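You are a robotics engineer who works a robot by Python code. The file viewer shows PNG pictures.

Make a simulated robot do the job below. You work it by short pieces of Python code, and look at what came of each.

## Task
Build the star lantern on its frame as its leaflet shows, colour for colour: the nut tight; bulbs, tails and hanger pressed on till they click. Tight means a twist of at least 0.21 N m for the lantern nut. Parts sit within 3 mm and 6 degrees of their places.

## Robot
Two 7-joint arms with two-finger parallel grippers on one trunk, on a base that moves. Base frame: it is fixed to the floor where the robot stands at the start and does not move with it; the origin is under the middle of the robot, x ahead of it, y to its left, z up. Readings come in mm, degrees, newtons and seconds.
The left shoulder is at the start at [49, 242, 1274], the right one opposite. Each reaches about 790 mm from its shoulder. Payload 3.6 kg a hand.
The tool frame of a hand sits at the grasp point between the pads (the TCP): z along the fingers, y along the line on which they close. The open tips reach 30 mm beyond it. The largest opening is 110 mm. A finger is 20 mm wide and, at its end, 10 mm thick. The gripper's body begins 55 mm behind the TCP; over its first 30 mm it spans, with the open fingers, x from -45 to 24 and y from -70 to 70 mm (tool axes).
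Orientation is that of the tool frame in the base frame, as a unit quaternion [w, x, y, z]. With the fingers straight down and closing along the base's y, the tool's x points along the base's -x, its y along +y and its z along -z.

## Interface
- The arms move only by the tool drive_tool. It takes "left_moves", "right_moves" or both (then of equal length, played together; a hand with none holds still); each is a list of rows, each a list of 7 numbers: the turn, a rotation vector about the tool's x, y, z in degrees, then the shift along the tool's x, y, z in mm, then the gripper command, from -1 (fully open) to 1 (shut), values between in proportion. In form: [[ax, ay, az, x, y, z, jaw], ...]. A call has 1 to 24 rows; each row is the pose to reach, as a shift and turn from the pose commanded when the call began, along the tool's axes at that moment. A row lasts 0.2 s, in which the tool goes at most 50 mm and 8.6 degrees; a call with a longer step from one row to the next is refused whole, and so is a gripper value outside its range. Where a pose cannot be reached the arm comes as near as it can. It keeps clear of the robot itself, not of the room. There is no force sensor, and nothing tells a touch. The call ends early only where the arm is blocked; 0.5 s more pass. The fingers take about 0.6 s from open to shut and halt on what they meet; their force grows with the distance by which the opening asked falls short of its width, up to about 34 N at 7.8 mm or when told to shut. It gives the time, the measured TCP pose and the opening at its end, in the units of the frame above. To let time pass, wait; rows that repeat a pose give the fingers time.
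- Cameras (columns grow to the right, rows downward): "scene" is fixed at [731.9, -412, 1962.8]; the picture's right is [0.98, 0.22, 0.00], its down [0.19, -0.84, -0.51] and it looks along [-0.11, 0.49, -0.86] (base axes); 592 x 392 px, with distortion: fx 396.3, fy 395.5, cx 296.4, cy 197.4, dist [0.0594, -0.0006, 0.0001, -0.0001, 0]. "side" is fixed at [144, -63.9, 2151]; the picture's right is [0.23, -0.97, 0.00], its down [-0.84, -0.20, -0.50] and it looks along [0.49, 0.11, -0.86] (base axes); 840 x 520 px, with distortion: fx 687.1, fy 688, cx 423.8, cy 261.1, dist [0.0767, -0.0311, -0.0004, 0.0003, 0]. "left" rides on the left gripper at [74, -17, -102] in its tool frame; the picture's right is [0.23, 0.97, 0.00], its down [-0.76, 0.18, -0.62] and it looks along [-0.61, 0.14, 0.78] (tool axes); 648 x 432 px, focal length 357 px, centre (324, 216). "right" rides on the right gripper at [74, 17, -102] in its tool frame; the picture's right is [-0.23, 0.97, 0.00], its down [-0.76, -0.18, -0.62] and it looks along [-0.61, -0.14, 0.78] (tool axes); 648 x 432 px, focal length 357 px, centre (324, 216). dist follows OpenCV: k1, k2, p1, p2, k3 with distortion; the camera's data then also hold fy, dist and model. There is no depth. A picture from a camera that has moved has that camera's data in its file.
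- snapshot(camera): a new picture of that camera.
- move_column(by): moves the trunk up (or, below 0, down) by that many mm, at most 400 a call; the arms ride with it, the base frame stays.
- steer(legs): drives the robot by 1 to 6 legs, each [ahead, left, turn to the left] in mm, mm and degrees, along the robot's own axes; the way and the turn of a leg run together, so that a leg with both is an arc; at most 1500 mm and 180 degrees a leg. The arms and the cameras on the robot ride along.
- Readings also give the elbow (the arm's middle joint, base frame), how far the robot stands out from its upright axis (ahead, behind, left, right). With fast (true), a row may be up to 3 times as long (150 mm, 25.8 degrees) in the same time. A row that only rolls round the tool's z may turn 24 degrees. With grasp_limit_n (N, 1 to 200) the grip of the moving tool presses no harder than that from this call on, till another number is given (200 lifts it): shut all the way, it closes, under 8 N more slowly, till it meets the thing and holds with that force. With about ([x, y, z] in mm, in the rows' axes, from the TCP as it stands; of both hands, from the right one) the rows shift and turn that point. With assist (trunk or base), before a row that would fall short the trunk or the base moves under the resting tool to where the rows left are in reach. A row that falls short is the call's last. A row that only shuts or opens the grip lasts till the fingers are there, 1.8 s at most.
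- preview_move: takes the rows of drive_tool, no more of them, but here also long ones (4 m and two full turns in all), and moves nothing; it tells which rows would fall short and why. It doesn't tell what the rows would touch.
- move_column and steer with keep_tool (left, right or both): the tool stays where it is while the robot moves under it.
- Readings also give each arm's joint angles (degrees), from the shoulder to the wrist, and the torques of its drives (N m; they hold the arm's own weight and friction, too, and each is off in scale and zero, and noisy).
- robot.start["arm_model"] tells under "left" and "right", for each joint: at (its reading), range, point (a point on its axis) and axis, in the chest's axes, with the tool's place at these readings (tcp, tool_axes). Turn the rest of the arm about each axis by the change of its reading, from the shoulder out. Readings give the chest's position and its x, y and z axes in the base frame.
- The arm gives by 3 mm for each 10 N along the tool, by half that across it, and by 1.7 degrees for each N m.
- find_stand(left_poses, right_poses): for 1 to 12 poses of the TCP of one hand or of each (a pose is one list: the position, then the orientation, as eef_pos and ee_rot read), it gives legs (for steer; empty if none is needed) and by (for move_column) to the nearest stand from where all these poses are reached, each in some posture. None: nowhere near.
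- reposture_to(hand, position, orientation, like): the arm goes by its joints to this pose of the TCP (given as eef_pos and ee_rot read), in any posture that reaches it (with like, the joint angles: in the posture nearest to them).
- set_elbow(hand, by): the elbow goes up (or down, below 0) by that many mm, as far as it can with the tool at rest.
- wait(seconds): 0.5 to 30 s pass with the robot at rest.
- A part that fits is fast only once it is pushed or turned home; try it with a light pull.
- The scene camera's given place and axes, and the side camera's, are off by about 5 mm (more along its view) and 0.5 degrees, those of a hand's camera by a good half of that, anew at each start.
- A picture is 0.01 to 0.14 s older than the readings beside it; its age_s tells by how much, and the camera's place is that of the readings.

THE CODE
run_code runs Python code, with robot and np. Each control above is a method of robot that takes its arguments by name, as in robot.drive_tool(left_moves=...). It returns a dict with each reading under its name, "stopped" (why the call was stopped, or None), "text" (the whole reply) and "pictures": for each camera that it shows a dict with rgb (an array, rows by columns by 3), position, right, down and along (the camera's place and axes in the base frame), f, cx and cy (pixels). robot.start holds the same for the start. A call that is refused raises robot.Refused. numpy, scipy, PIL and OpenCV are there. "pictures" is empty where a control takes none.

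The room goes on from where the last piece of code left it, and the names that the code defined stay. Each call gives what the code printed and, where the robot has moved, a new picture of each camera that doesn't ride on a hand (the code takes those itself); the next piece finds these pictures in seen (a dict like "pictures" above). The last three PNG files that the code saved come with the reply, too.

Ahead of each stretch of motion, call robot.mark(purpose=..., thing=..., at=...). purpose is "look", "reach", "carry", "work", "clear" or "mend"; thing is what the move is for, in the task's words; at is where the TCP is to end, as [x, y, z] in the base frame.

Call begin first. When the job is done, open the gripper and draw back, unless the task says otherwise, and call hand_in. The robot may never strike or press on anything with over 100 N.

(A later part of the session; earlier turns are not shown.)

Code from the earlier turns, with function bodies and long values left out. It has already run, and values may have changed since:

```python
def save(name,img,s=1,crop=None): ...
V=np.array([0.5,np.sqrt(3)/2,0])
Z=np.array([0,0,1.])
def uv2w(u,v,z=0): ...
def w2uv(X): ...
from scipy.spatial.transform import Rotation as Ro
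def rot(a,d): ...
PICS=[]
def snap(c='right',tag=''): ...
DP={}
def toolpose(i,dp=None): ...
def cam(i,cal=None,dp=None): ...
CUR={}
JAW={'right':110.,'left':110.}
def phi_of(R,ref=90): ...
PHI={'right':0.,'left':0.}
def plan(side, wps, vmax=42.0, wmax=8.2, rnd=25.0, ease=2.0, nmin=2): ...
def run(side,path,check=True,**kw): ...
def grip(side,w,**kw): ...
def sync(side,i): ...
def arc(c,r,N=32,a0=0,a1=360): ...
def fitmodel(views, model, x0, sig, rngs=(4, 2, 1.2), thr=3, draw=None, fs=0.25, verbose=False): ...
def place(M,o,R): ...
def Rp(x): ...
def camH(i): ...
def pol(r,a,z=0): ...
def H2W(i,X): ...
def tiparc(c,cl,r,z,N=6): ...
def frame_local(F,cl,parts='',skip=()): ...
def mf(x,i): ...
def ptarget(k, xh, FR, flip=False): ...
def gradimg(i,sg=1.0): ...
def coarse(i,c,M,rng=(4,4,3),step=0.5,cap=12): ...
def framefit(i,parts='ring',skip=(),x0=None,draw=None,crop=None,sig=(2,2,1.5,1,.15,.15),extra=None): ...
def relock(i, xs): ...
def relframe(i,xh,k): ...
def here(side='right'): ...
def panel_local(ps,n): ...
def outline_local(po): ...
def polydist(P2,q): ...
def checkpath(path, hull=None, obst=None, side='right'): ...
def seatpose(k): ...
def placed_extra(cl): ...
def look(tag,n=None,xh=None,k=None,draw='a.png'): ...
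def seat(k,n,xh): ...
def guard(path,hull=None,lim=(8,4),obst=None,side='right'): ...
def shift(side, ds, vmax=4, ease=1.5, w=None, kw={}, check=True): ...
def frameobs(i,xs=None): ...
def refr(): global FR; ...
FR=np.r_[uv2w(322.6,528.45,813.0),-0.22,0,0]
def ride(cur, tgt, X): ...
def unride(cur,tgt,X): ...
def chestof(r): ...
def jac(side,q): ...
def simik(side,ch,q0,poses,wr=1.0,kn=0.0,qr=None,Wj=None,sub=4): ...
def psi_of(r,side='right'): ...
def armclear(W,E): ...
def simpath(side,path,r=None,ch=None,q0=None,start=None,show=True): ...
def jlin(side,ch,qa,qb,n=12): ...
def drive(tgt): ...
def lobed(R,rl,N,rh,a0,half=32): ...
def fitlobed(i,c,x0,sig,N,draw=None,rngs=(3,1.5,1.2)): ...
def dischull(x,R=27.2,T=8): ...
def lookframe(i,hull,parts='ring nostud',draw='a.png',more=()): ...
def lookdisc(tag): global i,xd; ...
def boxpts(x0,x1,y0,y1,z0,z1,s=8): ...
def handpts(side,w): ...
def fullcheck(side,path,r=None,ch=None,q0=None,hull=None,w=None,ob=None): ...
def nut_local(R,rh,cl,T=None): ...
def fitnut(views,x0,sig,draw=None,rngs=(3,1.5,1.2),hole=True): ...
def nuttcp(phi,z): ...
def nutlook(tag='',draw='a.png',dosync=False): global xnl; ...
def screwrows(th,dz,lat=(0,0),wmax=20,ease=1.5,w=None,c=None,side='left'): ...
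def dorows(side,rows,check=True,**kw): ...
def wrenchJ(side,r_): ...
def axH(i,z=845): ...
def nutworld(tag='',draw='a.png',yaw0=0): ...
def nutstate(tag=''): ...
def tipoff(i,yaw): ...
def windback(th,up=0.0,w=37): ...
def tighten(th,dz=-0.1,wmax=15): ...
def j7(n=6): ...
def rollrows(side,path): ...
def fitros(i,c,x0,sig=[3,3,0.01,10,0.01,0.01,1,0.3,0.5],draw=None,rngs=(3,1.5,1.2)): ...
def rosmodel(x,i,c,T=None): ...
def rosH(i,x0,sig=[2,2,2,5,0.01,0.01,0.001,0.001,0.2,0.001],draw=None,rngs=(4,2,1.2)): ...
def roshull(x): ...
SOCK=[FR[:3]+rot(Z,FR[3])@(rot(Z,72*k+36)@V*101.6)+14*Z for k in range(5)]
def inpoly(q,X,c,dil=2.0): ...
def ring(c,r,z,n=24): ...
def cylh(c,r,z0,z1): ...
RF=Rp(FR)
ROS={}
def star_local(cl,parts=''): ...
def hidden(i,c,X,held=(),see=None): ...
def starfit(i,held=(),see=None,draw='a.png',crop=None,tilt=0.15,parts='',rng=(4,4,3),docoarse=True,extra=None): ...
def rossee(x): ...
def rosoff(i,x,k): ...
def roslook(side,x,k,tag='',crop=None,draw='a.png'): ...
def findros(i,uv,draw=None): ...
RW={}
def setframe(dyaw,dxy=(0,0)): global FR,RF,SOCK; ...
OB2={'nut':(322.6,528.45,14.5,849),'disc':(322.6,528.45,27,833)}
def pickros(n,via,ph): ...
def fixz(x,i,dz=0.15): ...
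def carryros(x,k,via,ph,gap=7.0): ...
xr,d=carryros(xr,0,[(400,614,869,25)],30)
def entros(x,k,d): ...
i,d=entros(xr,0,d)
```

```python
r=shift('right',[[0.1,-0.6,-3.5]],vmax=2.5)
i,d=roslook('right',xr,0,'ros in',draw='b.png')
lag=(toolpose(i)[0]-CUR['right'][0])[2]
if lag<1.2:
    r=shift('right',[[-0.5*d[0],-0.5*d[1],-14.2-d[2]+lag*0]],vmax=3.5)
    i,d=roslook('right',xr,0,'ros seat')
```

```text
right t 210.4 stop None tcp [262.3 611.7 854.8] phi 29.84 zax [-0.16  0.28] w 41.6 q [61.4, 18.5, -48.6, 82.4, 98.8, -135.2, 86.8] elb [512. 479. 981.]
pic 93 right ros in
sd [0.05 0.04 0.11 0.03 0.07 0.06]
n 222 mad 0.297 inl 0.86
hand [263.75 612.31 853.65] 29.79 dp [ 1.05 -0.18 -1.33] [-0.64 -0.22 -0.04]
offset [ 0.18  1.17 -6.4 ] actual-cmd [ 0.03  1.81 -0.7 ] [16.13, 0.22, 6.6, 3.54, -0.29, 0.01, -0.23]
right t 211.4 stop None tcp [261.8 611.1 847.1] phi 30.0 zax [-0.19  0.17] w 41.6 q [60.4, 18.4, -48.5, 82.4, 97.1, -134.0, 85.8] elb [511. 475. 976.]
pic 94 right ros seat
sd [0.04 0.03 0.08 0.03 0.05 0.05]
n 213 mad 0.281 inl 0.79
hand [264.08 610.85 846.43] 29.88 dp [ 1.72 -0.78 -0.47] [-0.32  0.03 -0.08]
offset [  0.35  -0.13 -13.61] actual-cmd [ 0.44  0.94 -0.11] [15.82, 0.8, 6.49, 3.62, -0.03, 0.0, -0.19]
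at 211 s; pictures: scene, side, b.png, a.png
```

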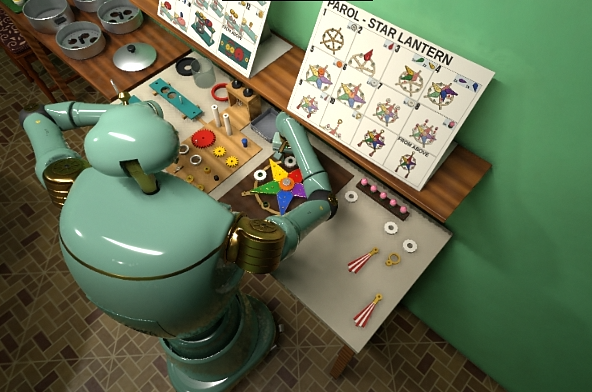

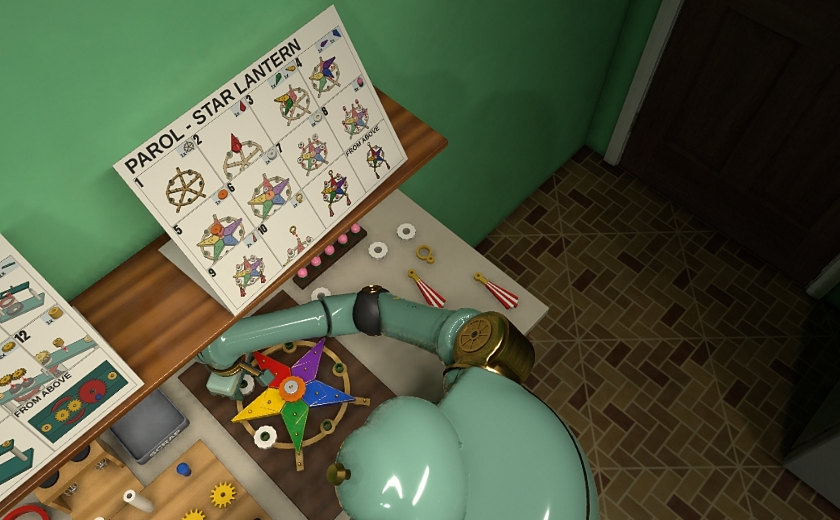

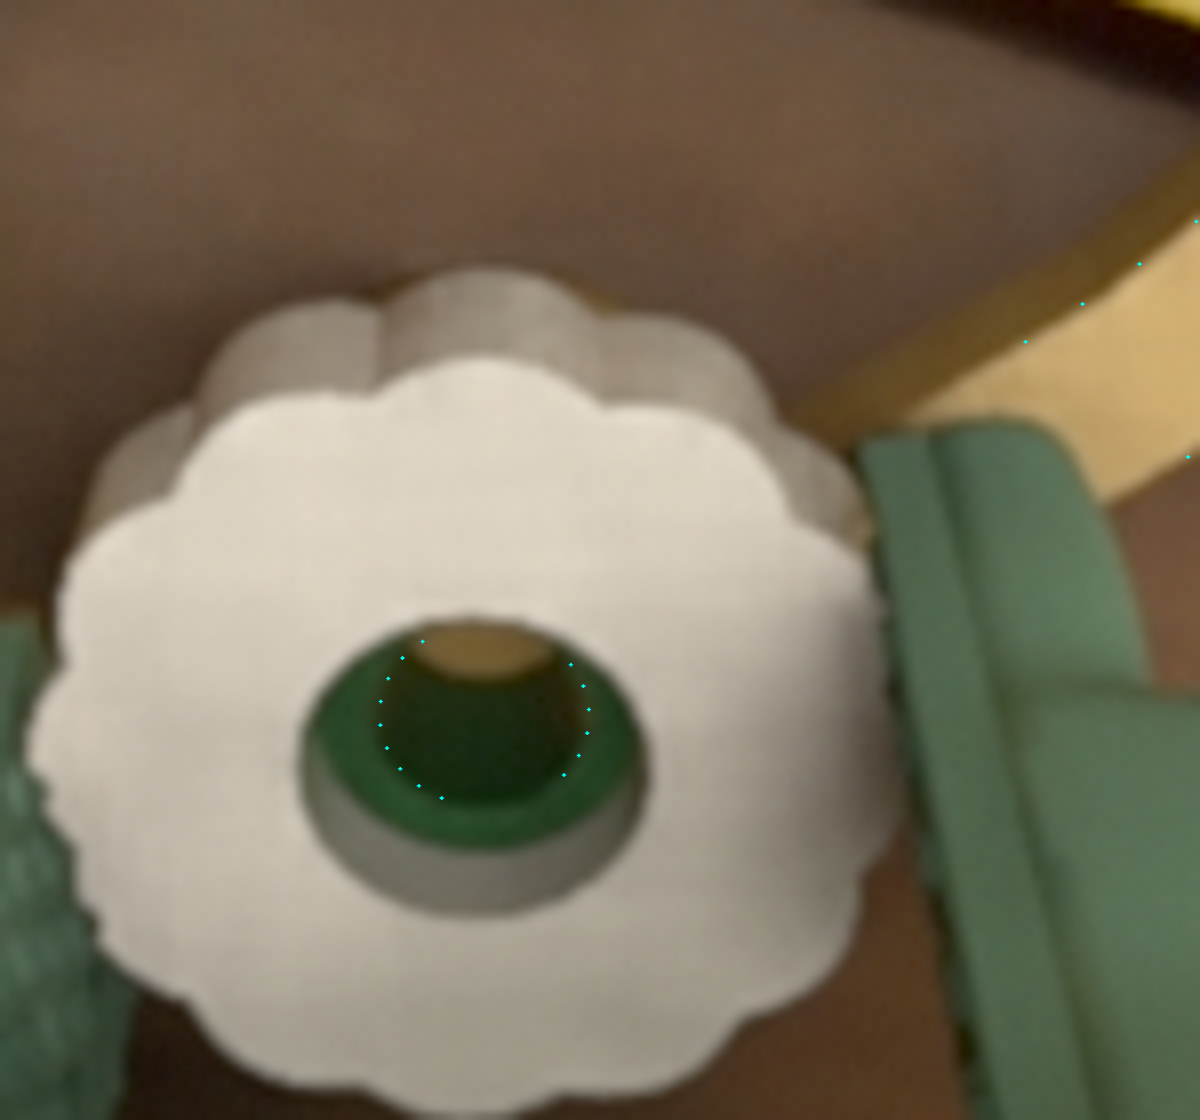

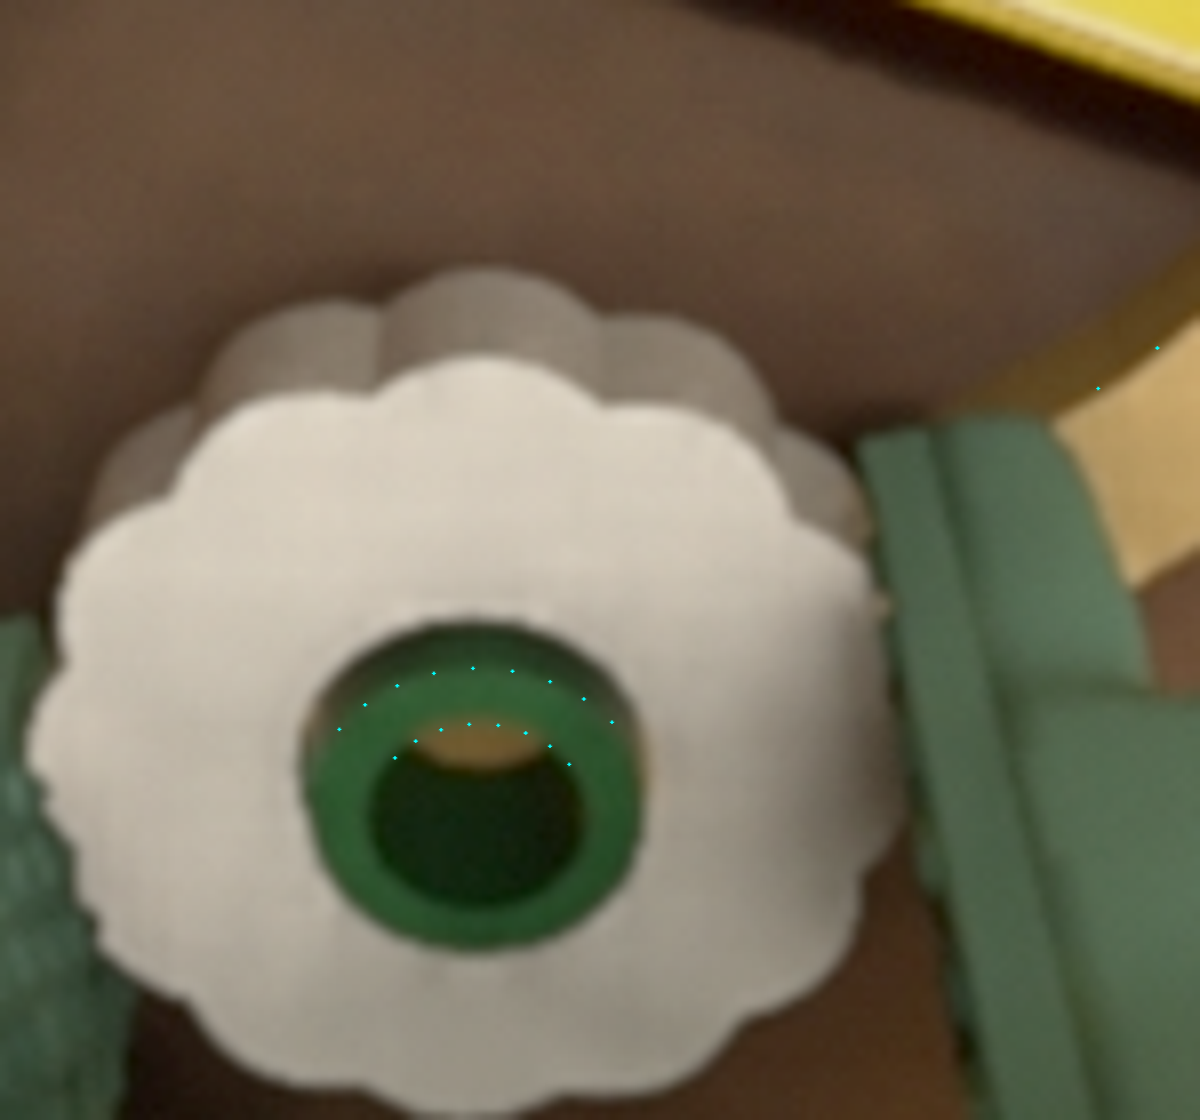

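```python
def releaseros(x,k):
    robot.mark(purpose='clear',thing='rosette',at=CUR['right'][0].tolist())
    r=grip('right',52)
    p=snap('right','ros released');i=len(PICS)-1
    DP[i]=np.zeros(6);x0,R0=toolpose(i);xp,Rp_=toolpose(i-1);DP[i]=np.r_[xp-x0,np.degrees(Ro.from_matrix(Rp_@R0.T).as_rotvec())]
    xw=fitros(i,cam(i),np.r_[H2W(i,x[:3])[0],x[3]+phi_of(Rp_,30),0,0,22.05,6.75,8.85],[1,1,0.7,5,0.01,0.01,0.001,0.001,0.1])
    xw[2]=823;ROS[k]=xw;sync('right',i);save('b.png',p['rgb'],2);return i
releaseros(xr,0);c=here('right')
xr=pickros('w1',[(c[0],c[1],868,30,52),(420,630,868,27,54)],25.4)
```

```text
right t 212.1 stop None tcp [262.1 611.1 847. ] phi 30.0 zax [-0.3  0.2] w 51.5 q [60.4, 18.4, -48.5, 82.3, 97.2, -134.0, 85.7] elb [511. 475. 976.]
pic 95 right ros released
n 84 mad 0.146 inl 0.94
95 [264.05 611.34 823.  ] [14.82 -0.   -0.   22.05  6.75  8.8 ] sd [0.01 0.04 0.06 0.13 0.01 0.01 0.   0.   0.01]
sync: actual-assumed [ 0.44  0.94 -0.11] [0.2  0.17 0.13]
shelf clearance wrist/forearm/elbow [ 19.  38. 102.] joint margins [107.  42.  98.  46.  56.  26.  82.] elbow z min 981 end [  41.   48.  -28.   93.  100. -127.   63.] [689. 429. 981.]
rows 10 [('sock0', 9.1, 'hand', 1), ('sock4', 9.7, 'hand', 5), ('pin0_89', 10.6, 'hand', 1), ('pin0_49', 18.5, 'hand', 3), ('bulb1', 21.3, 'hand', 8), ('pin1_89', 23.3, 'hand', 0)]
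rows 10 min shelf 19.0 min obstacle 62.9 at row 3.5
right t 215.5 stop None tcp [508.2 653.2 831.1] phi 25.22 zax [0. 0.] w 54.5 q [41.1, 47.2, -27.1, 93.5, 99.7, -127.7, 63.8] elb [689. 429. 979.]
pic 96 right at w1
Traceback (most recent call last):
  File "code129", line 22, in pickros
    x=rosH(i,np.r_[uv2w(0,0,-23.2),RW[n][3]-ph,0,0,22.05,6.75,8.87,9.9],rngs=(8,4,2,1.2))
  File "code119", line 10, in rosH
    x,sd=fitmodel([(i,c)],lambda x,i:rosmodel(x,i,c,x[9]),np.array(x0,float),sig,rngs=rngs,draw=draw,verbose=True,thr=1.5)
         ~~~~~~~~^^^^^^^^^^^^^^^^^^^^^^^^^^^^^^^^^^^^^^^^^^^^^^^^^^^^^^^^^^^^^^^^^^^^^^^^^^^^^^^^^^^^^^^^^^^^^^^^^^^^^^^^^
  File "code20", line 50, in fitmodel
    s=least_squares(f,x[free],loss='cauchy' if rng<3 else 'soft_l1',f_scale=fs*(1.5 if rng<3 else 3));x[free]=s.x
  File "code20", line 47, in f
    X=np.vstack([m[0] for m in model(xx,i)]);r.append(np.sum((proj(c,X)-E)*Nn,1)[OK])
                                                              ~~~~~~~~~^~
ValueError: operands could not be broadcast together with shapes (110,2) (115,2)
at 215 s; pictures: scene, side, b.png
```

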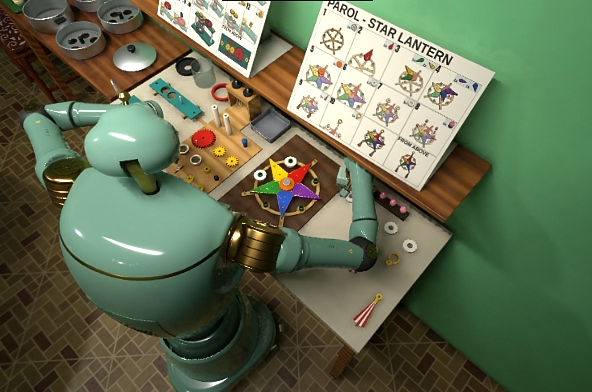

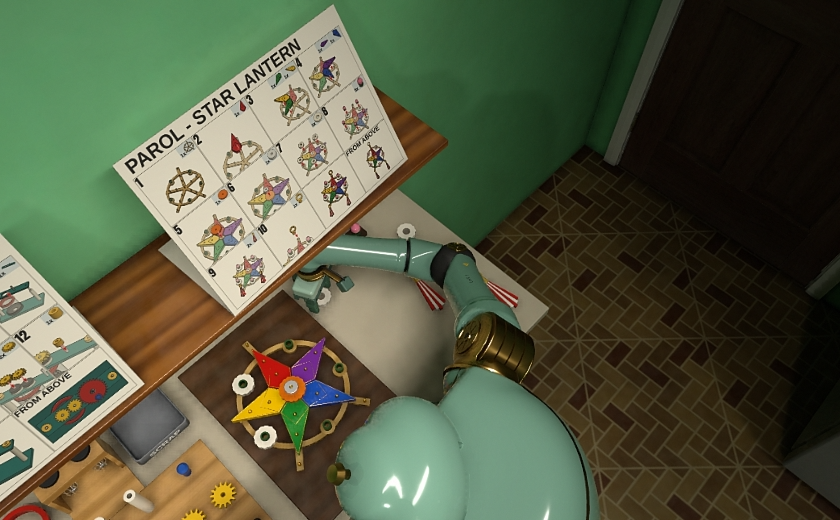

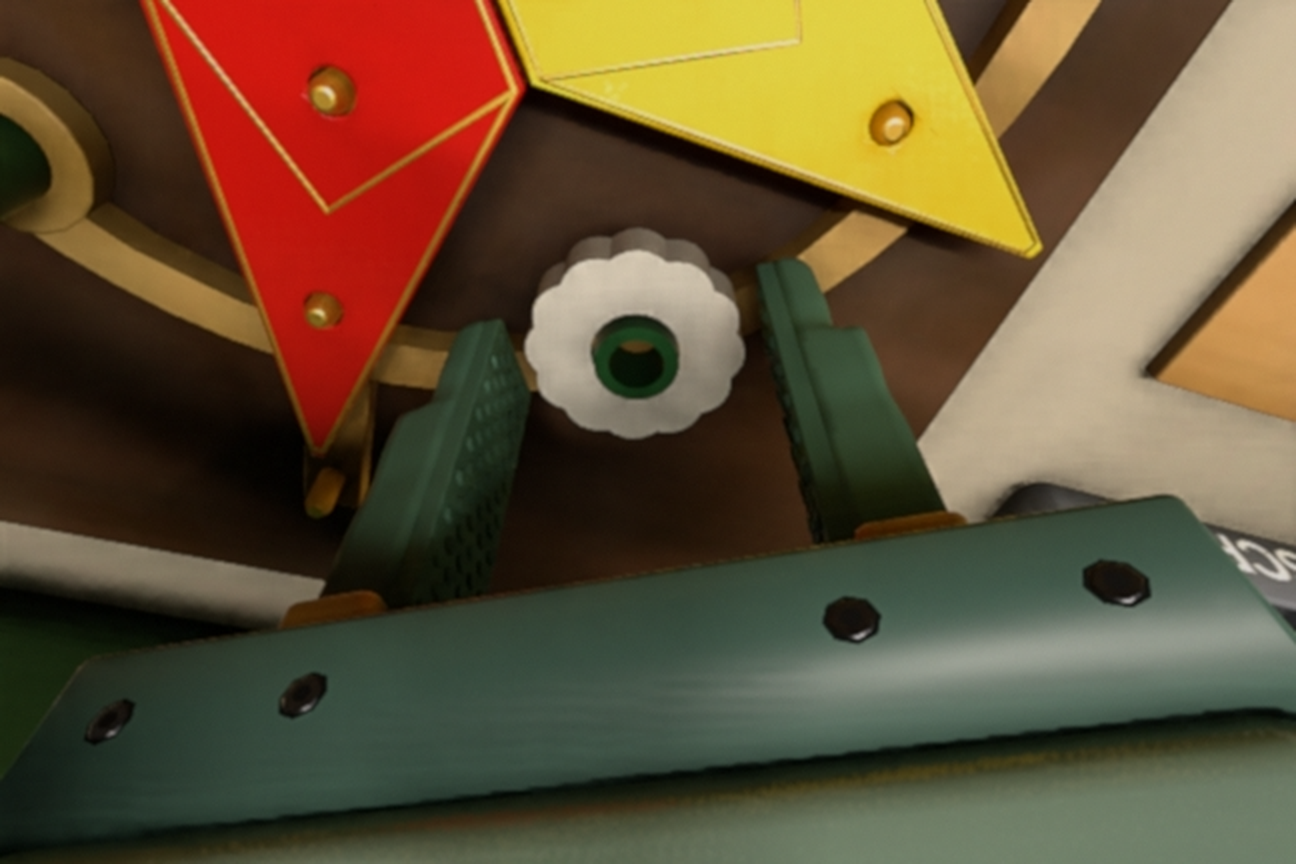

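```python
def rosmodel(x,ks):
    M=lobed(x[6],x[7],12,x[8],0)+[(*arc(pol(x[6]-x[7],30*k)-x[9]*Z,x[7],5,30*k-25,30*k+25),'edge',None) for k in ks]
    return place(M,x[:3],Rp(x))
def rosH(i,x0,sig=[2,2,2,5,0.01,0.01,0.001,0.001,0.2,0.001],draw=None,rngs=(4,2,1.2)):
    c=camH(i);m_=PICS[i].pop('mask',None);x0=np.array(x0,float);cl=Rp(x0).T@(c['position']-x0[:3])
    ks=[k for k in range(12) if pol(1,30*k)@(cl-pol(22,30*k))>0.6*np.linalg.norm((cl-pol(22,30*k))[:2])]
    x,sd=fitmodel([(i,c)],lambda x,i:rosmodel(x,ks),x0,sig,rngs=rngs,draw=draw,verbose=True,thr=1.5)
    print('rosette in hand',w2uv(x[:3]).round(2),x[3:].round(2),'sd',sd.round(2));return x
def closeros(n,ph):
    i=len(PICS)-1
    x=rosH(i,np.r_[uv2w(0,0,-23.2),RW[n][3]-ph,0,0,22.05,6.75,8.87,9.9],rngs=(8,4,2,1.2))
    assert abs(w2uv(x[:3])[0])<4 and abs(w2uv(x[:3])[1])<4 and -25.5<x[2]<-20.8,'off'
    r=dorows('right',[[0,0,0,0,0,0,1.0]]*2,grasp_limit_n=15)
    p=snap('right','grip '+n);i=len(PICS)-1
    x=rosH(i,x,[2,2,2,5,0.01,0.01,0.001,0.001,0.2,0.001],draw='b.png',rngs=(6,3,1.5,1.2));return fixz(x,i)
def pickros(n,via,ph):
    t=w2uv(RW[n][:3])
    path=plan('right',via+[(t[0],t[1],850,ph,56),(t[0],t[1],829.5,ph,55)],rnd=22,vmax=40)
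    o,cl,mg=fullcheck('right',path,ob=OB2);guard(path,None);assert cl>3 and mg>5
    robot.mark(purpose='reach',thing='rosette',at=uv2w(t[0],t[1],829.8).tolist())
    r=run('right',path);p=snap('right','at '+n);return closeros(n,ph)
xr=closeros('w1',25.4)
save('a.png',PICS[-1]['rgb'],2)
```

```text
n 114 mad 0.153 inl 1.0
rosette in hand [  1.45  -1.05 -24.38] [-15.27  -0.     0.    22.05   6.75   8.89   9.9 ] sd [0.03 0.02 0.06 0.12 0.01 0.01 0.   0.   0.01 0.  ]
right t 216.8 stop None tcp [507.8 653.6 832.2] phi 25.22 zax [ 0.11 -0.03] w 41.3 q [41.2, 47.3, -27.1, 93.2, 99.9, -127.7, 63.6] elb [684. 429. 980.]
pic 97 right grip w1
n 93 mad 0.15 inl 0.99
rosette in hand [  0.51  -1.17 -24.28] [-15.03  -0.     0.    22.05   6.75   8.92   9.9 ] sd [0.03 0.03 0.07 0.14 0.01 0.01 0.   0.   0.01 0.  ]
n 93 mad 0.151 inl 0.99
rosette in hand [  0.48  -1.26 -24.13] [-15.04  -0.     0.    22.02   6.75   8.91   9.9 ] sd [0.01 0.01 0.   0.14 0.01 0.01 0.01 0.   0.01 0.  ]
at 217 s; pictures: scene, side, b.png, a.png
```

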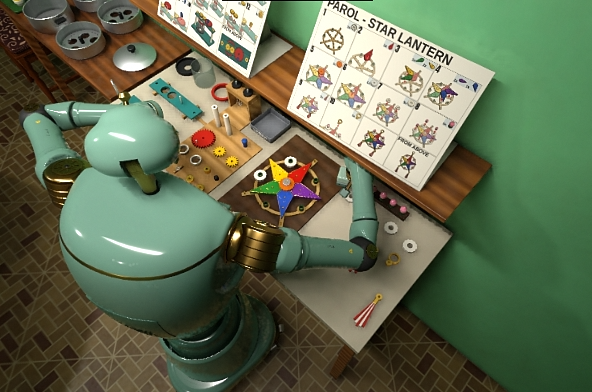

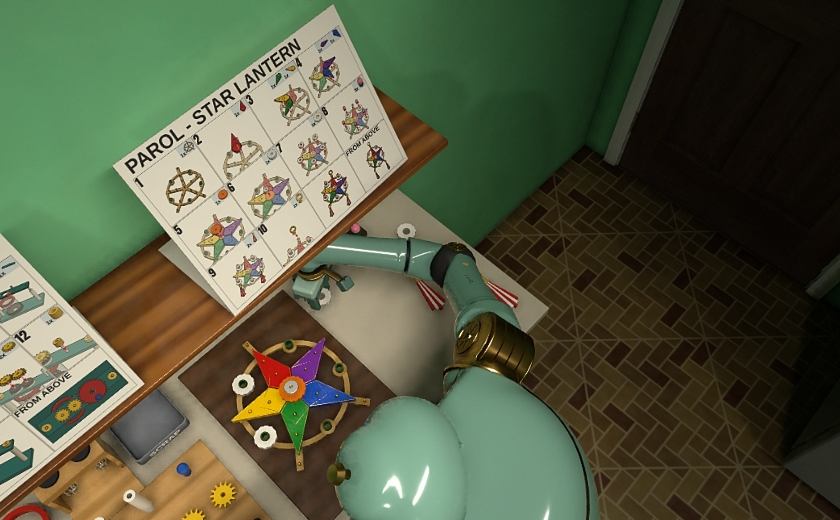

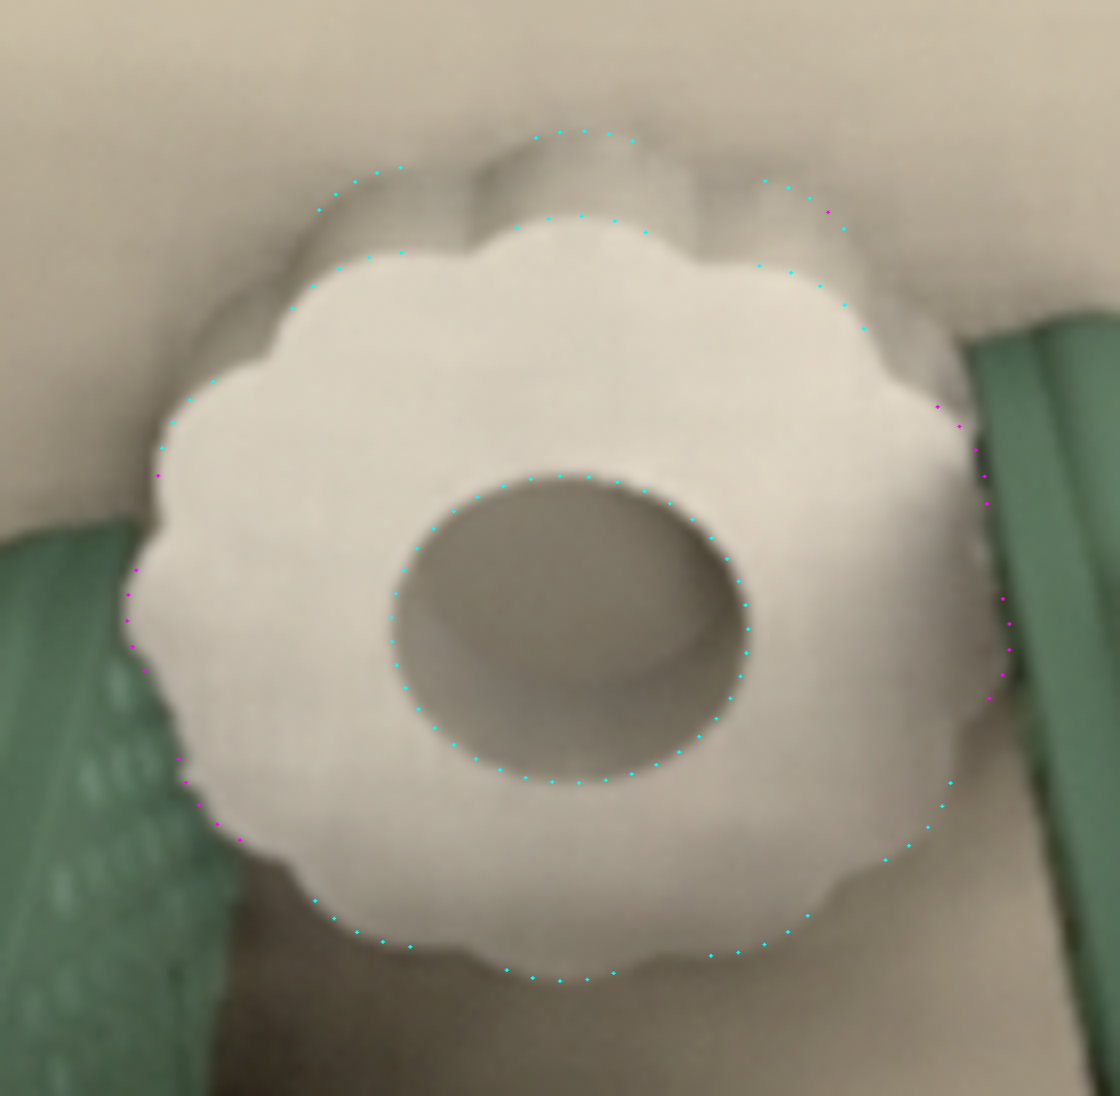

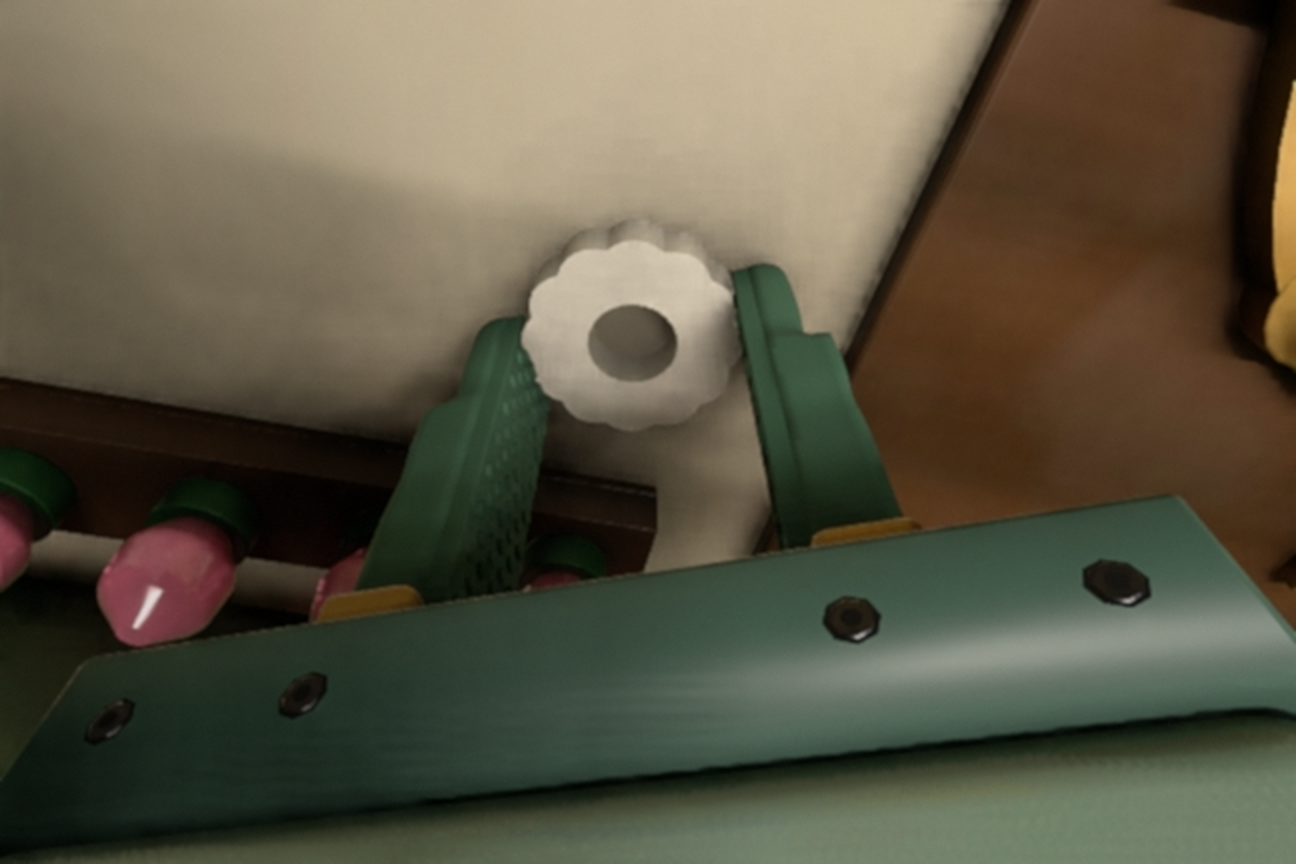

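```python
xr,d=carryros(xr,4,[],25)
save('c.png',PICS[-1]['rgb'],1)
i,d=entros(xr,4,d)
```

```text
shelf clearance wrist/forearm/elbow [ 19.  38. 109.] joint margins [108.  61. 103.  44.  54.  27.  81.] elbow z min 983 end [  55.   38.  -44.  100.  110. -137.   91.] [624. 469. 989.]
rows 7 [('sock4', 6.6, 'hand', 5), ('bulb1', 26.3, 'hand', 0), ('bulb0', 27.4, 'hand', 0), ('pin0_89', 27.9, 'hand', 6), ('pin0_49', 35.3, 'hand', 6), ('pin4_89', 35.4, 'hand', 5)]
rows 7 min shelf 18.9 min obstacle 66.6 at row 6.75
right t 218.5 stop None tcp [382.2 612.1 870.2] phi 25.22 zax [ 0.11 -0.03] w 41.3 q [55.1, 38.1, -43.6, 99.8, 109.9, -137.9, 91.8] elb [621. 471. 988.]
pic 98 right ros hover
sd [0.02 0.04 0.12 0.02 0.07 0.04]
n 342 mad 0.312 inl 0.92
hand [381.89 610.51 869.23] 25.09 dp [-0.37 -1.3  -0.66] [-0.29  0.05 -0.23]
n 94 mad 0.15 inl 1.0
rosette in hand [  0.48  -1.16 -24.13] [-14.96  -0.     0.    22.13   6.75   8.88   9.9 ] sd [0.01 0.01 0.   0.14 0.01 0.01 0.01 0.   0.01 0.  ]
sync: actual-assumed [-0.42 -0.36  1.1 ] [-0.35 -0.06  0.09]
offset [-0.42 -0.49  8.11]
right t 219.5 stop None tcp [382.1 613.2 863.3] phi 25.22 zax [ 0.11 -0.03] w 41.3 q [54.2, 37.6, -43.1, 99.1, 108.3, -137.2, 90.4] elb [619. 463. 984.]
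pic 99 right ros near
sd [0.02 0.04 0.11 0.02 0.07 0.04]
n 339 mad 0.3 inl 0.9
hand [381.93 611.8  862.88] 25.11 dp [-0.45 -0.65 -0.22] [-0.46  0.12 -0.13]
offset [-0.43  0.73  1.76] actual-cmd [-0.39  0.8   0.26] [13.81, 3.1, 7.35, 2.9, -0.26, 0.03, -0.23]
sync: actual-assumed [-0.39  0.8   0.26] [-0.13  0.07  0.03]
right t 220.8 stop None tcp [381.4 611.  860.6] phi 24.89 zax [0.14 0.07] w 41.3 q [53.7, 37.5, -43.0, 99.2, 107.4, -136.6, 90.4] elb [625. 464. 982.]
pic 100 right ros in
sd [0.02 0.04 0.11 0.02 0.07 0.04]
n 335 mad 0.297 inl 0.92
hand [381.4  610.75 860.1 ] 24.73 dp [-0.11 -1.53 -0.06] [-0.34  0.15 -0.17]
offset [-0.98 -0.17 -1.02] actual-cmd [-0.95 -0.32  1.18] [11.95, 3.99, 5.71, 2.56, -0.08, 0.06, -0.17]
at 221 s; pictures: scene, side, c.png, b.png, a.png
```

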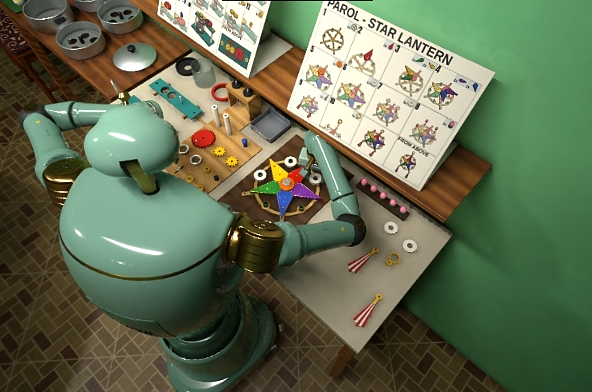

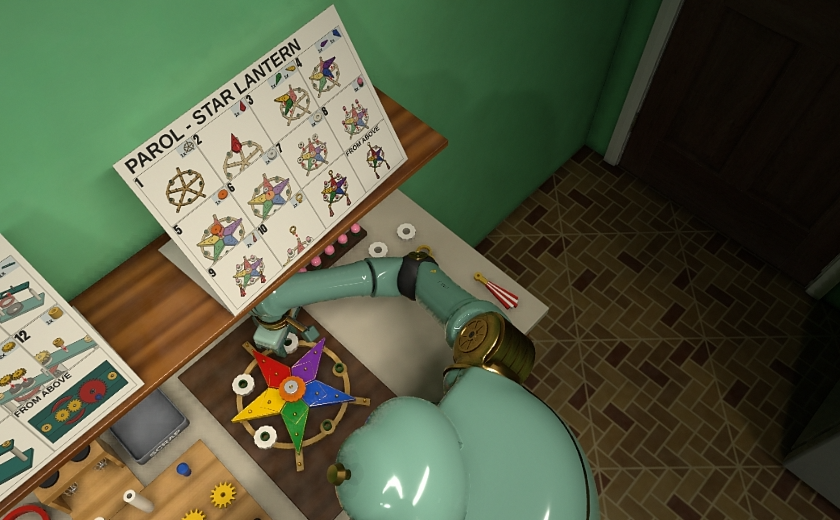

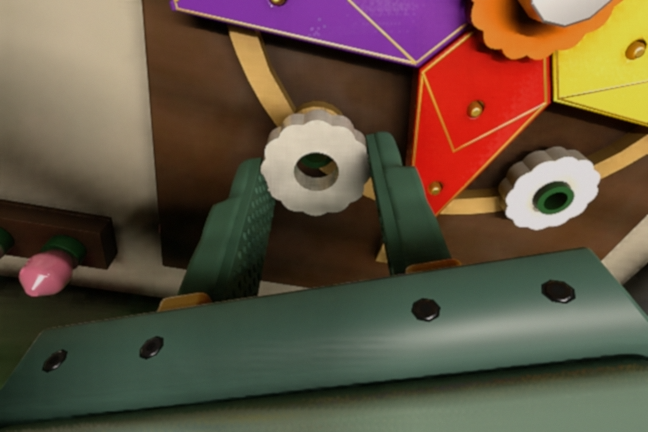

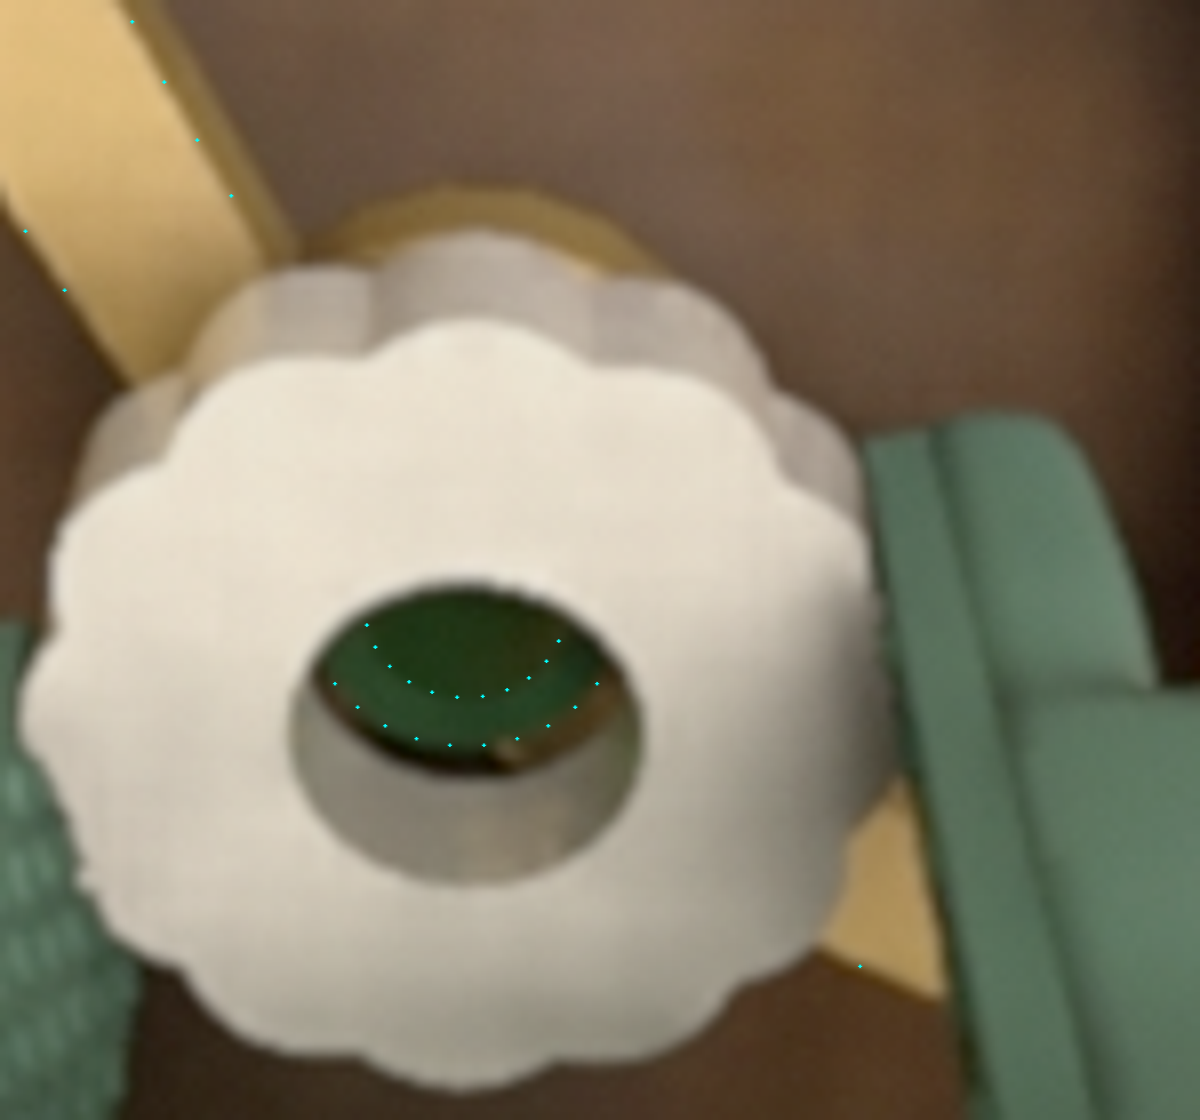

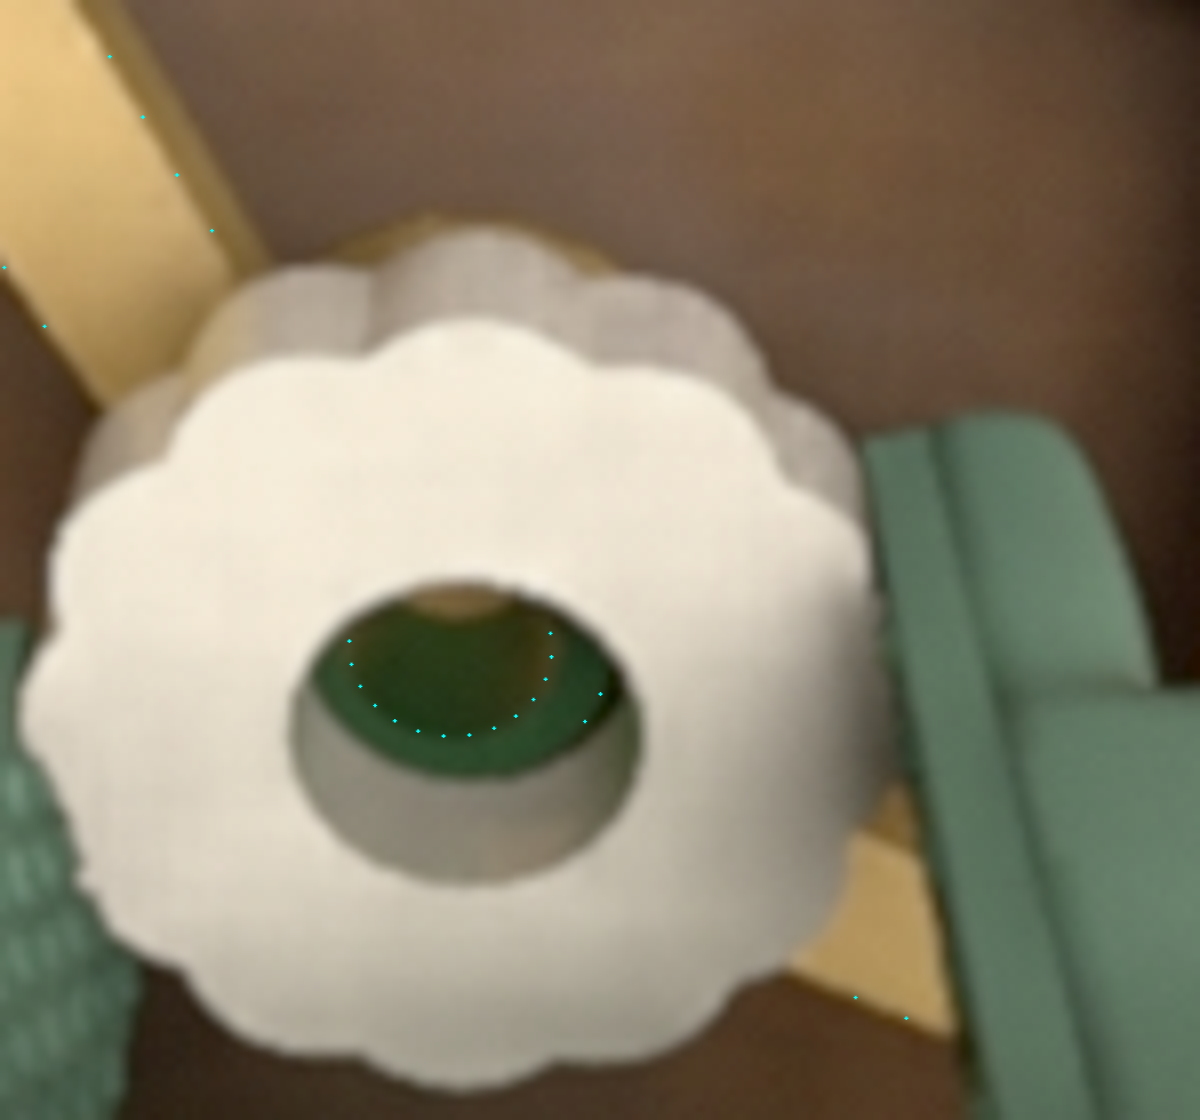

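```python
r=shift('right',[[1.1,0.7,0],[1.1,0.7,-2]],vmax=1.5)
i,d=roslook('right',xr,4,'ros in',draw='b.png')
def seatros(x,k,i,d):
    lag=(toolpose(i)[0]-CUR['right'][0])[2]
    assert lag<0.9 and d[2]<-1.6,'not in'
    r=shift('right',[[-0.3*d[0],-0.3*d[1],-14.6-d[2]+lag]],vmax=3.5)
    return roslook('right',x,k,'ros seat')
i,d=seatros(xr,4,i,d)
```

```text
right t 221.7 stop None tcp [381.4 611.4 860.5] phi 24.89 zax [0.14 0.07] w 41.3 q [53.7, 37.4, -43.0, 98.9, 107.2, -136.4, 90.1] elb [618. 463. 982.]
pic 101 right ros in
sd [0.02 0.04 0.11 0.02 0.07 0.04]
n 331 mad 0.306 inl 0.94
hand [381.42 611.13 860.15] 24.62 dp [-0.13 -1.5   0.09] [-0.43  0.11 -0.25]
offset [-0.95  0.14 -0.97] actual-cmd [-2.04 -0.65  3.23] [9.42, 4.44, 4.6, 0.99, -0.41, -0.18, -0.23]
Traceback (most recent call last):
  File "code136", line 8, in <module>
    i,d=seatros(xr,4,i,d)
        ~~~~~~~^^^^^^^^^^
  File "code136", line 5, in seatros
    assert lag<0.9 and d[2]<-1.6,'not in'
           ^^^^^^^^^^^^^^^^^^^^^
AssertionError: not in
at 222 s; pictures: scene, side, b.png
```

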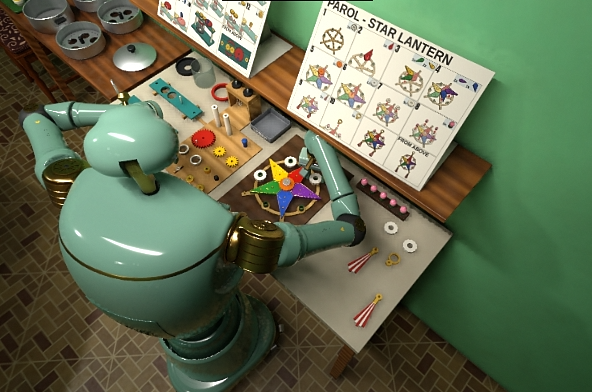

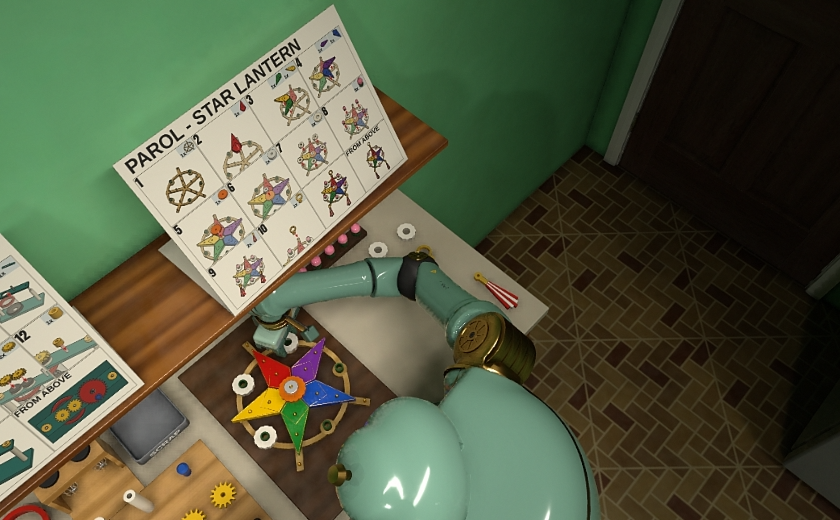

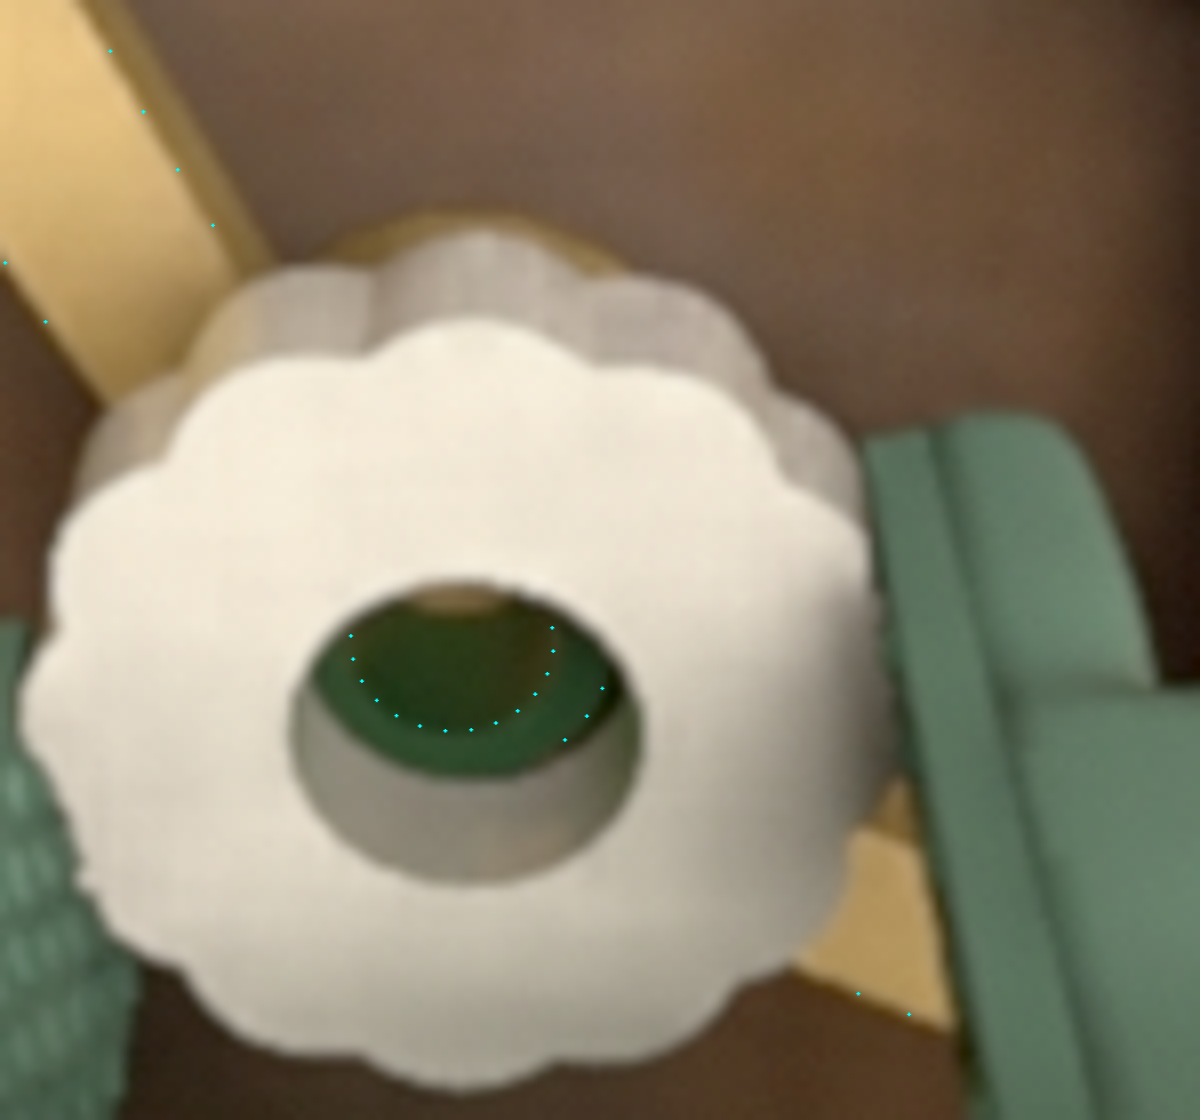

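```python
r=shift('right',[[-0.3,-0.1,4.3]],vmax=2.5)
i,d=roslook('right',xr,4,'ros up',draw='b.png')
```

```text
right t 222.8 stop None tcp [382.8 611.8 861.9] phi 24.89 zax [0.25 0.04] w 41.3 q [54.1, 37.6, -43.2, 99.1, 107.7, -136.5, 90.4] elb [621. 464. 986.]
pic 102 right ros up
sd [0.02 0.04 0.11 0.02 0.07 0.04]
n 337 mad 0.3 inl 0.92
hand [382.06 611.86 861.14] 24.62 dp [-0.21 -0.53 -0.7 ] [-0.42  0.25 -0.22]
offset [-0.34  0.84  0.02] actual-cmd [-1.09  0.19 -0.08] [14.35, 3.87, 7.11, 2.66, -0.1, -0.07, -0.23]
at 223 s; pictures: scene, side, b.png
```

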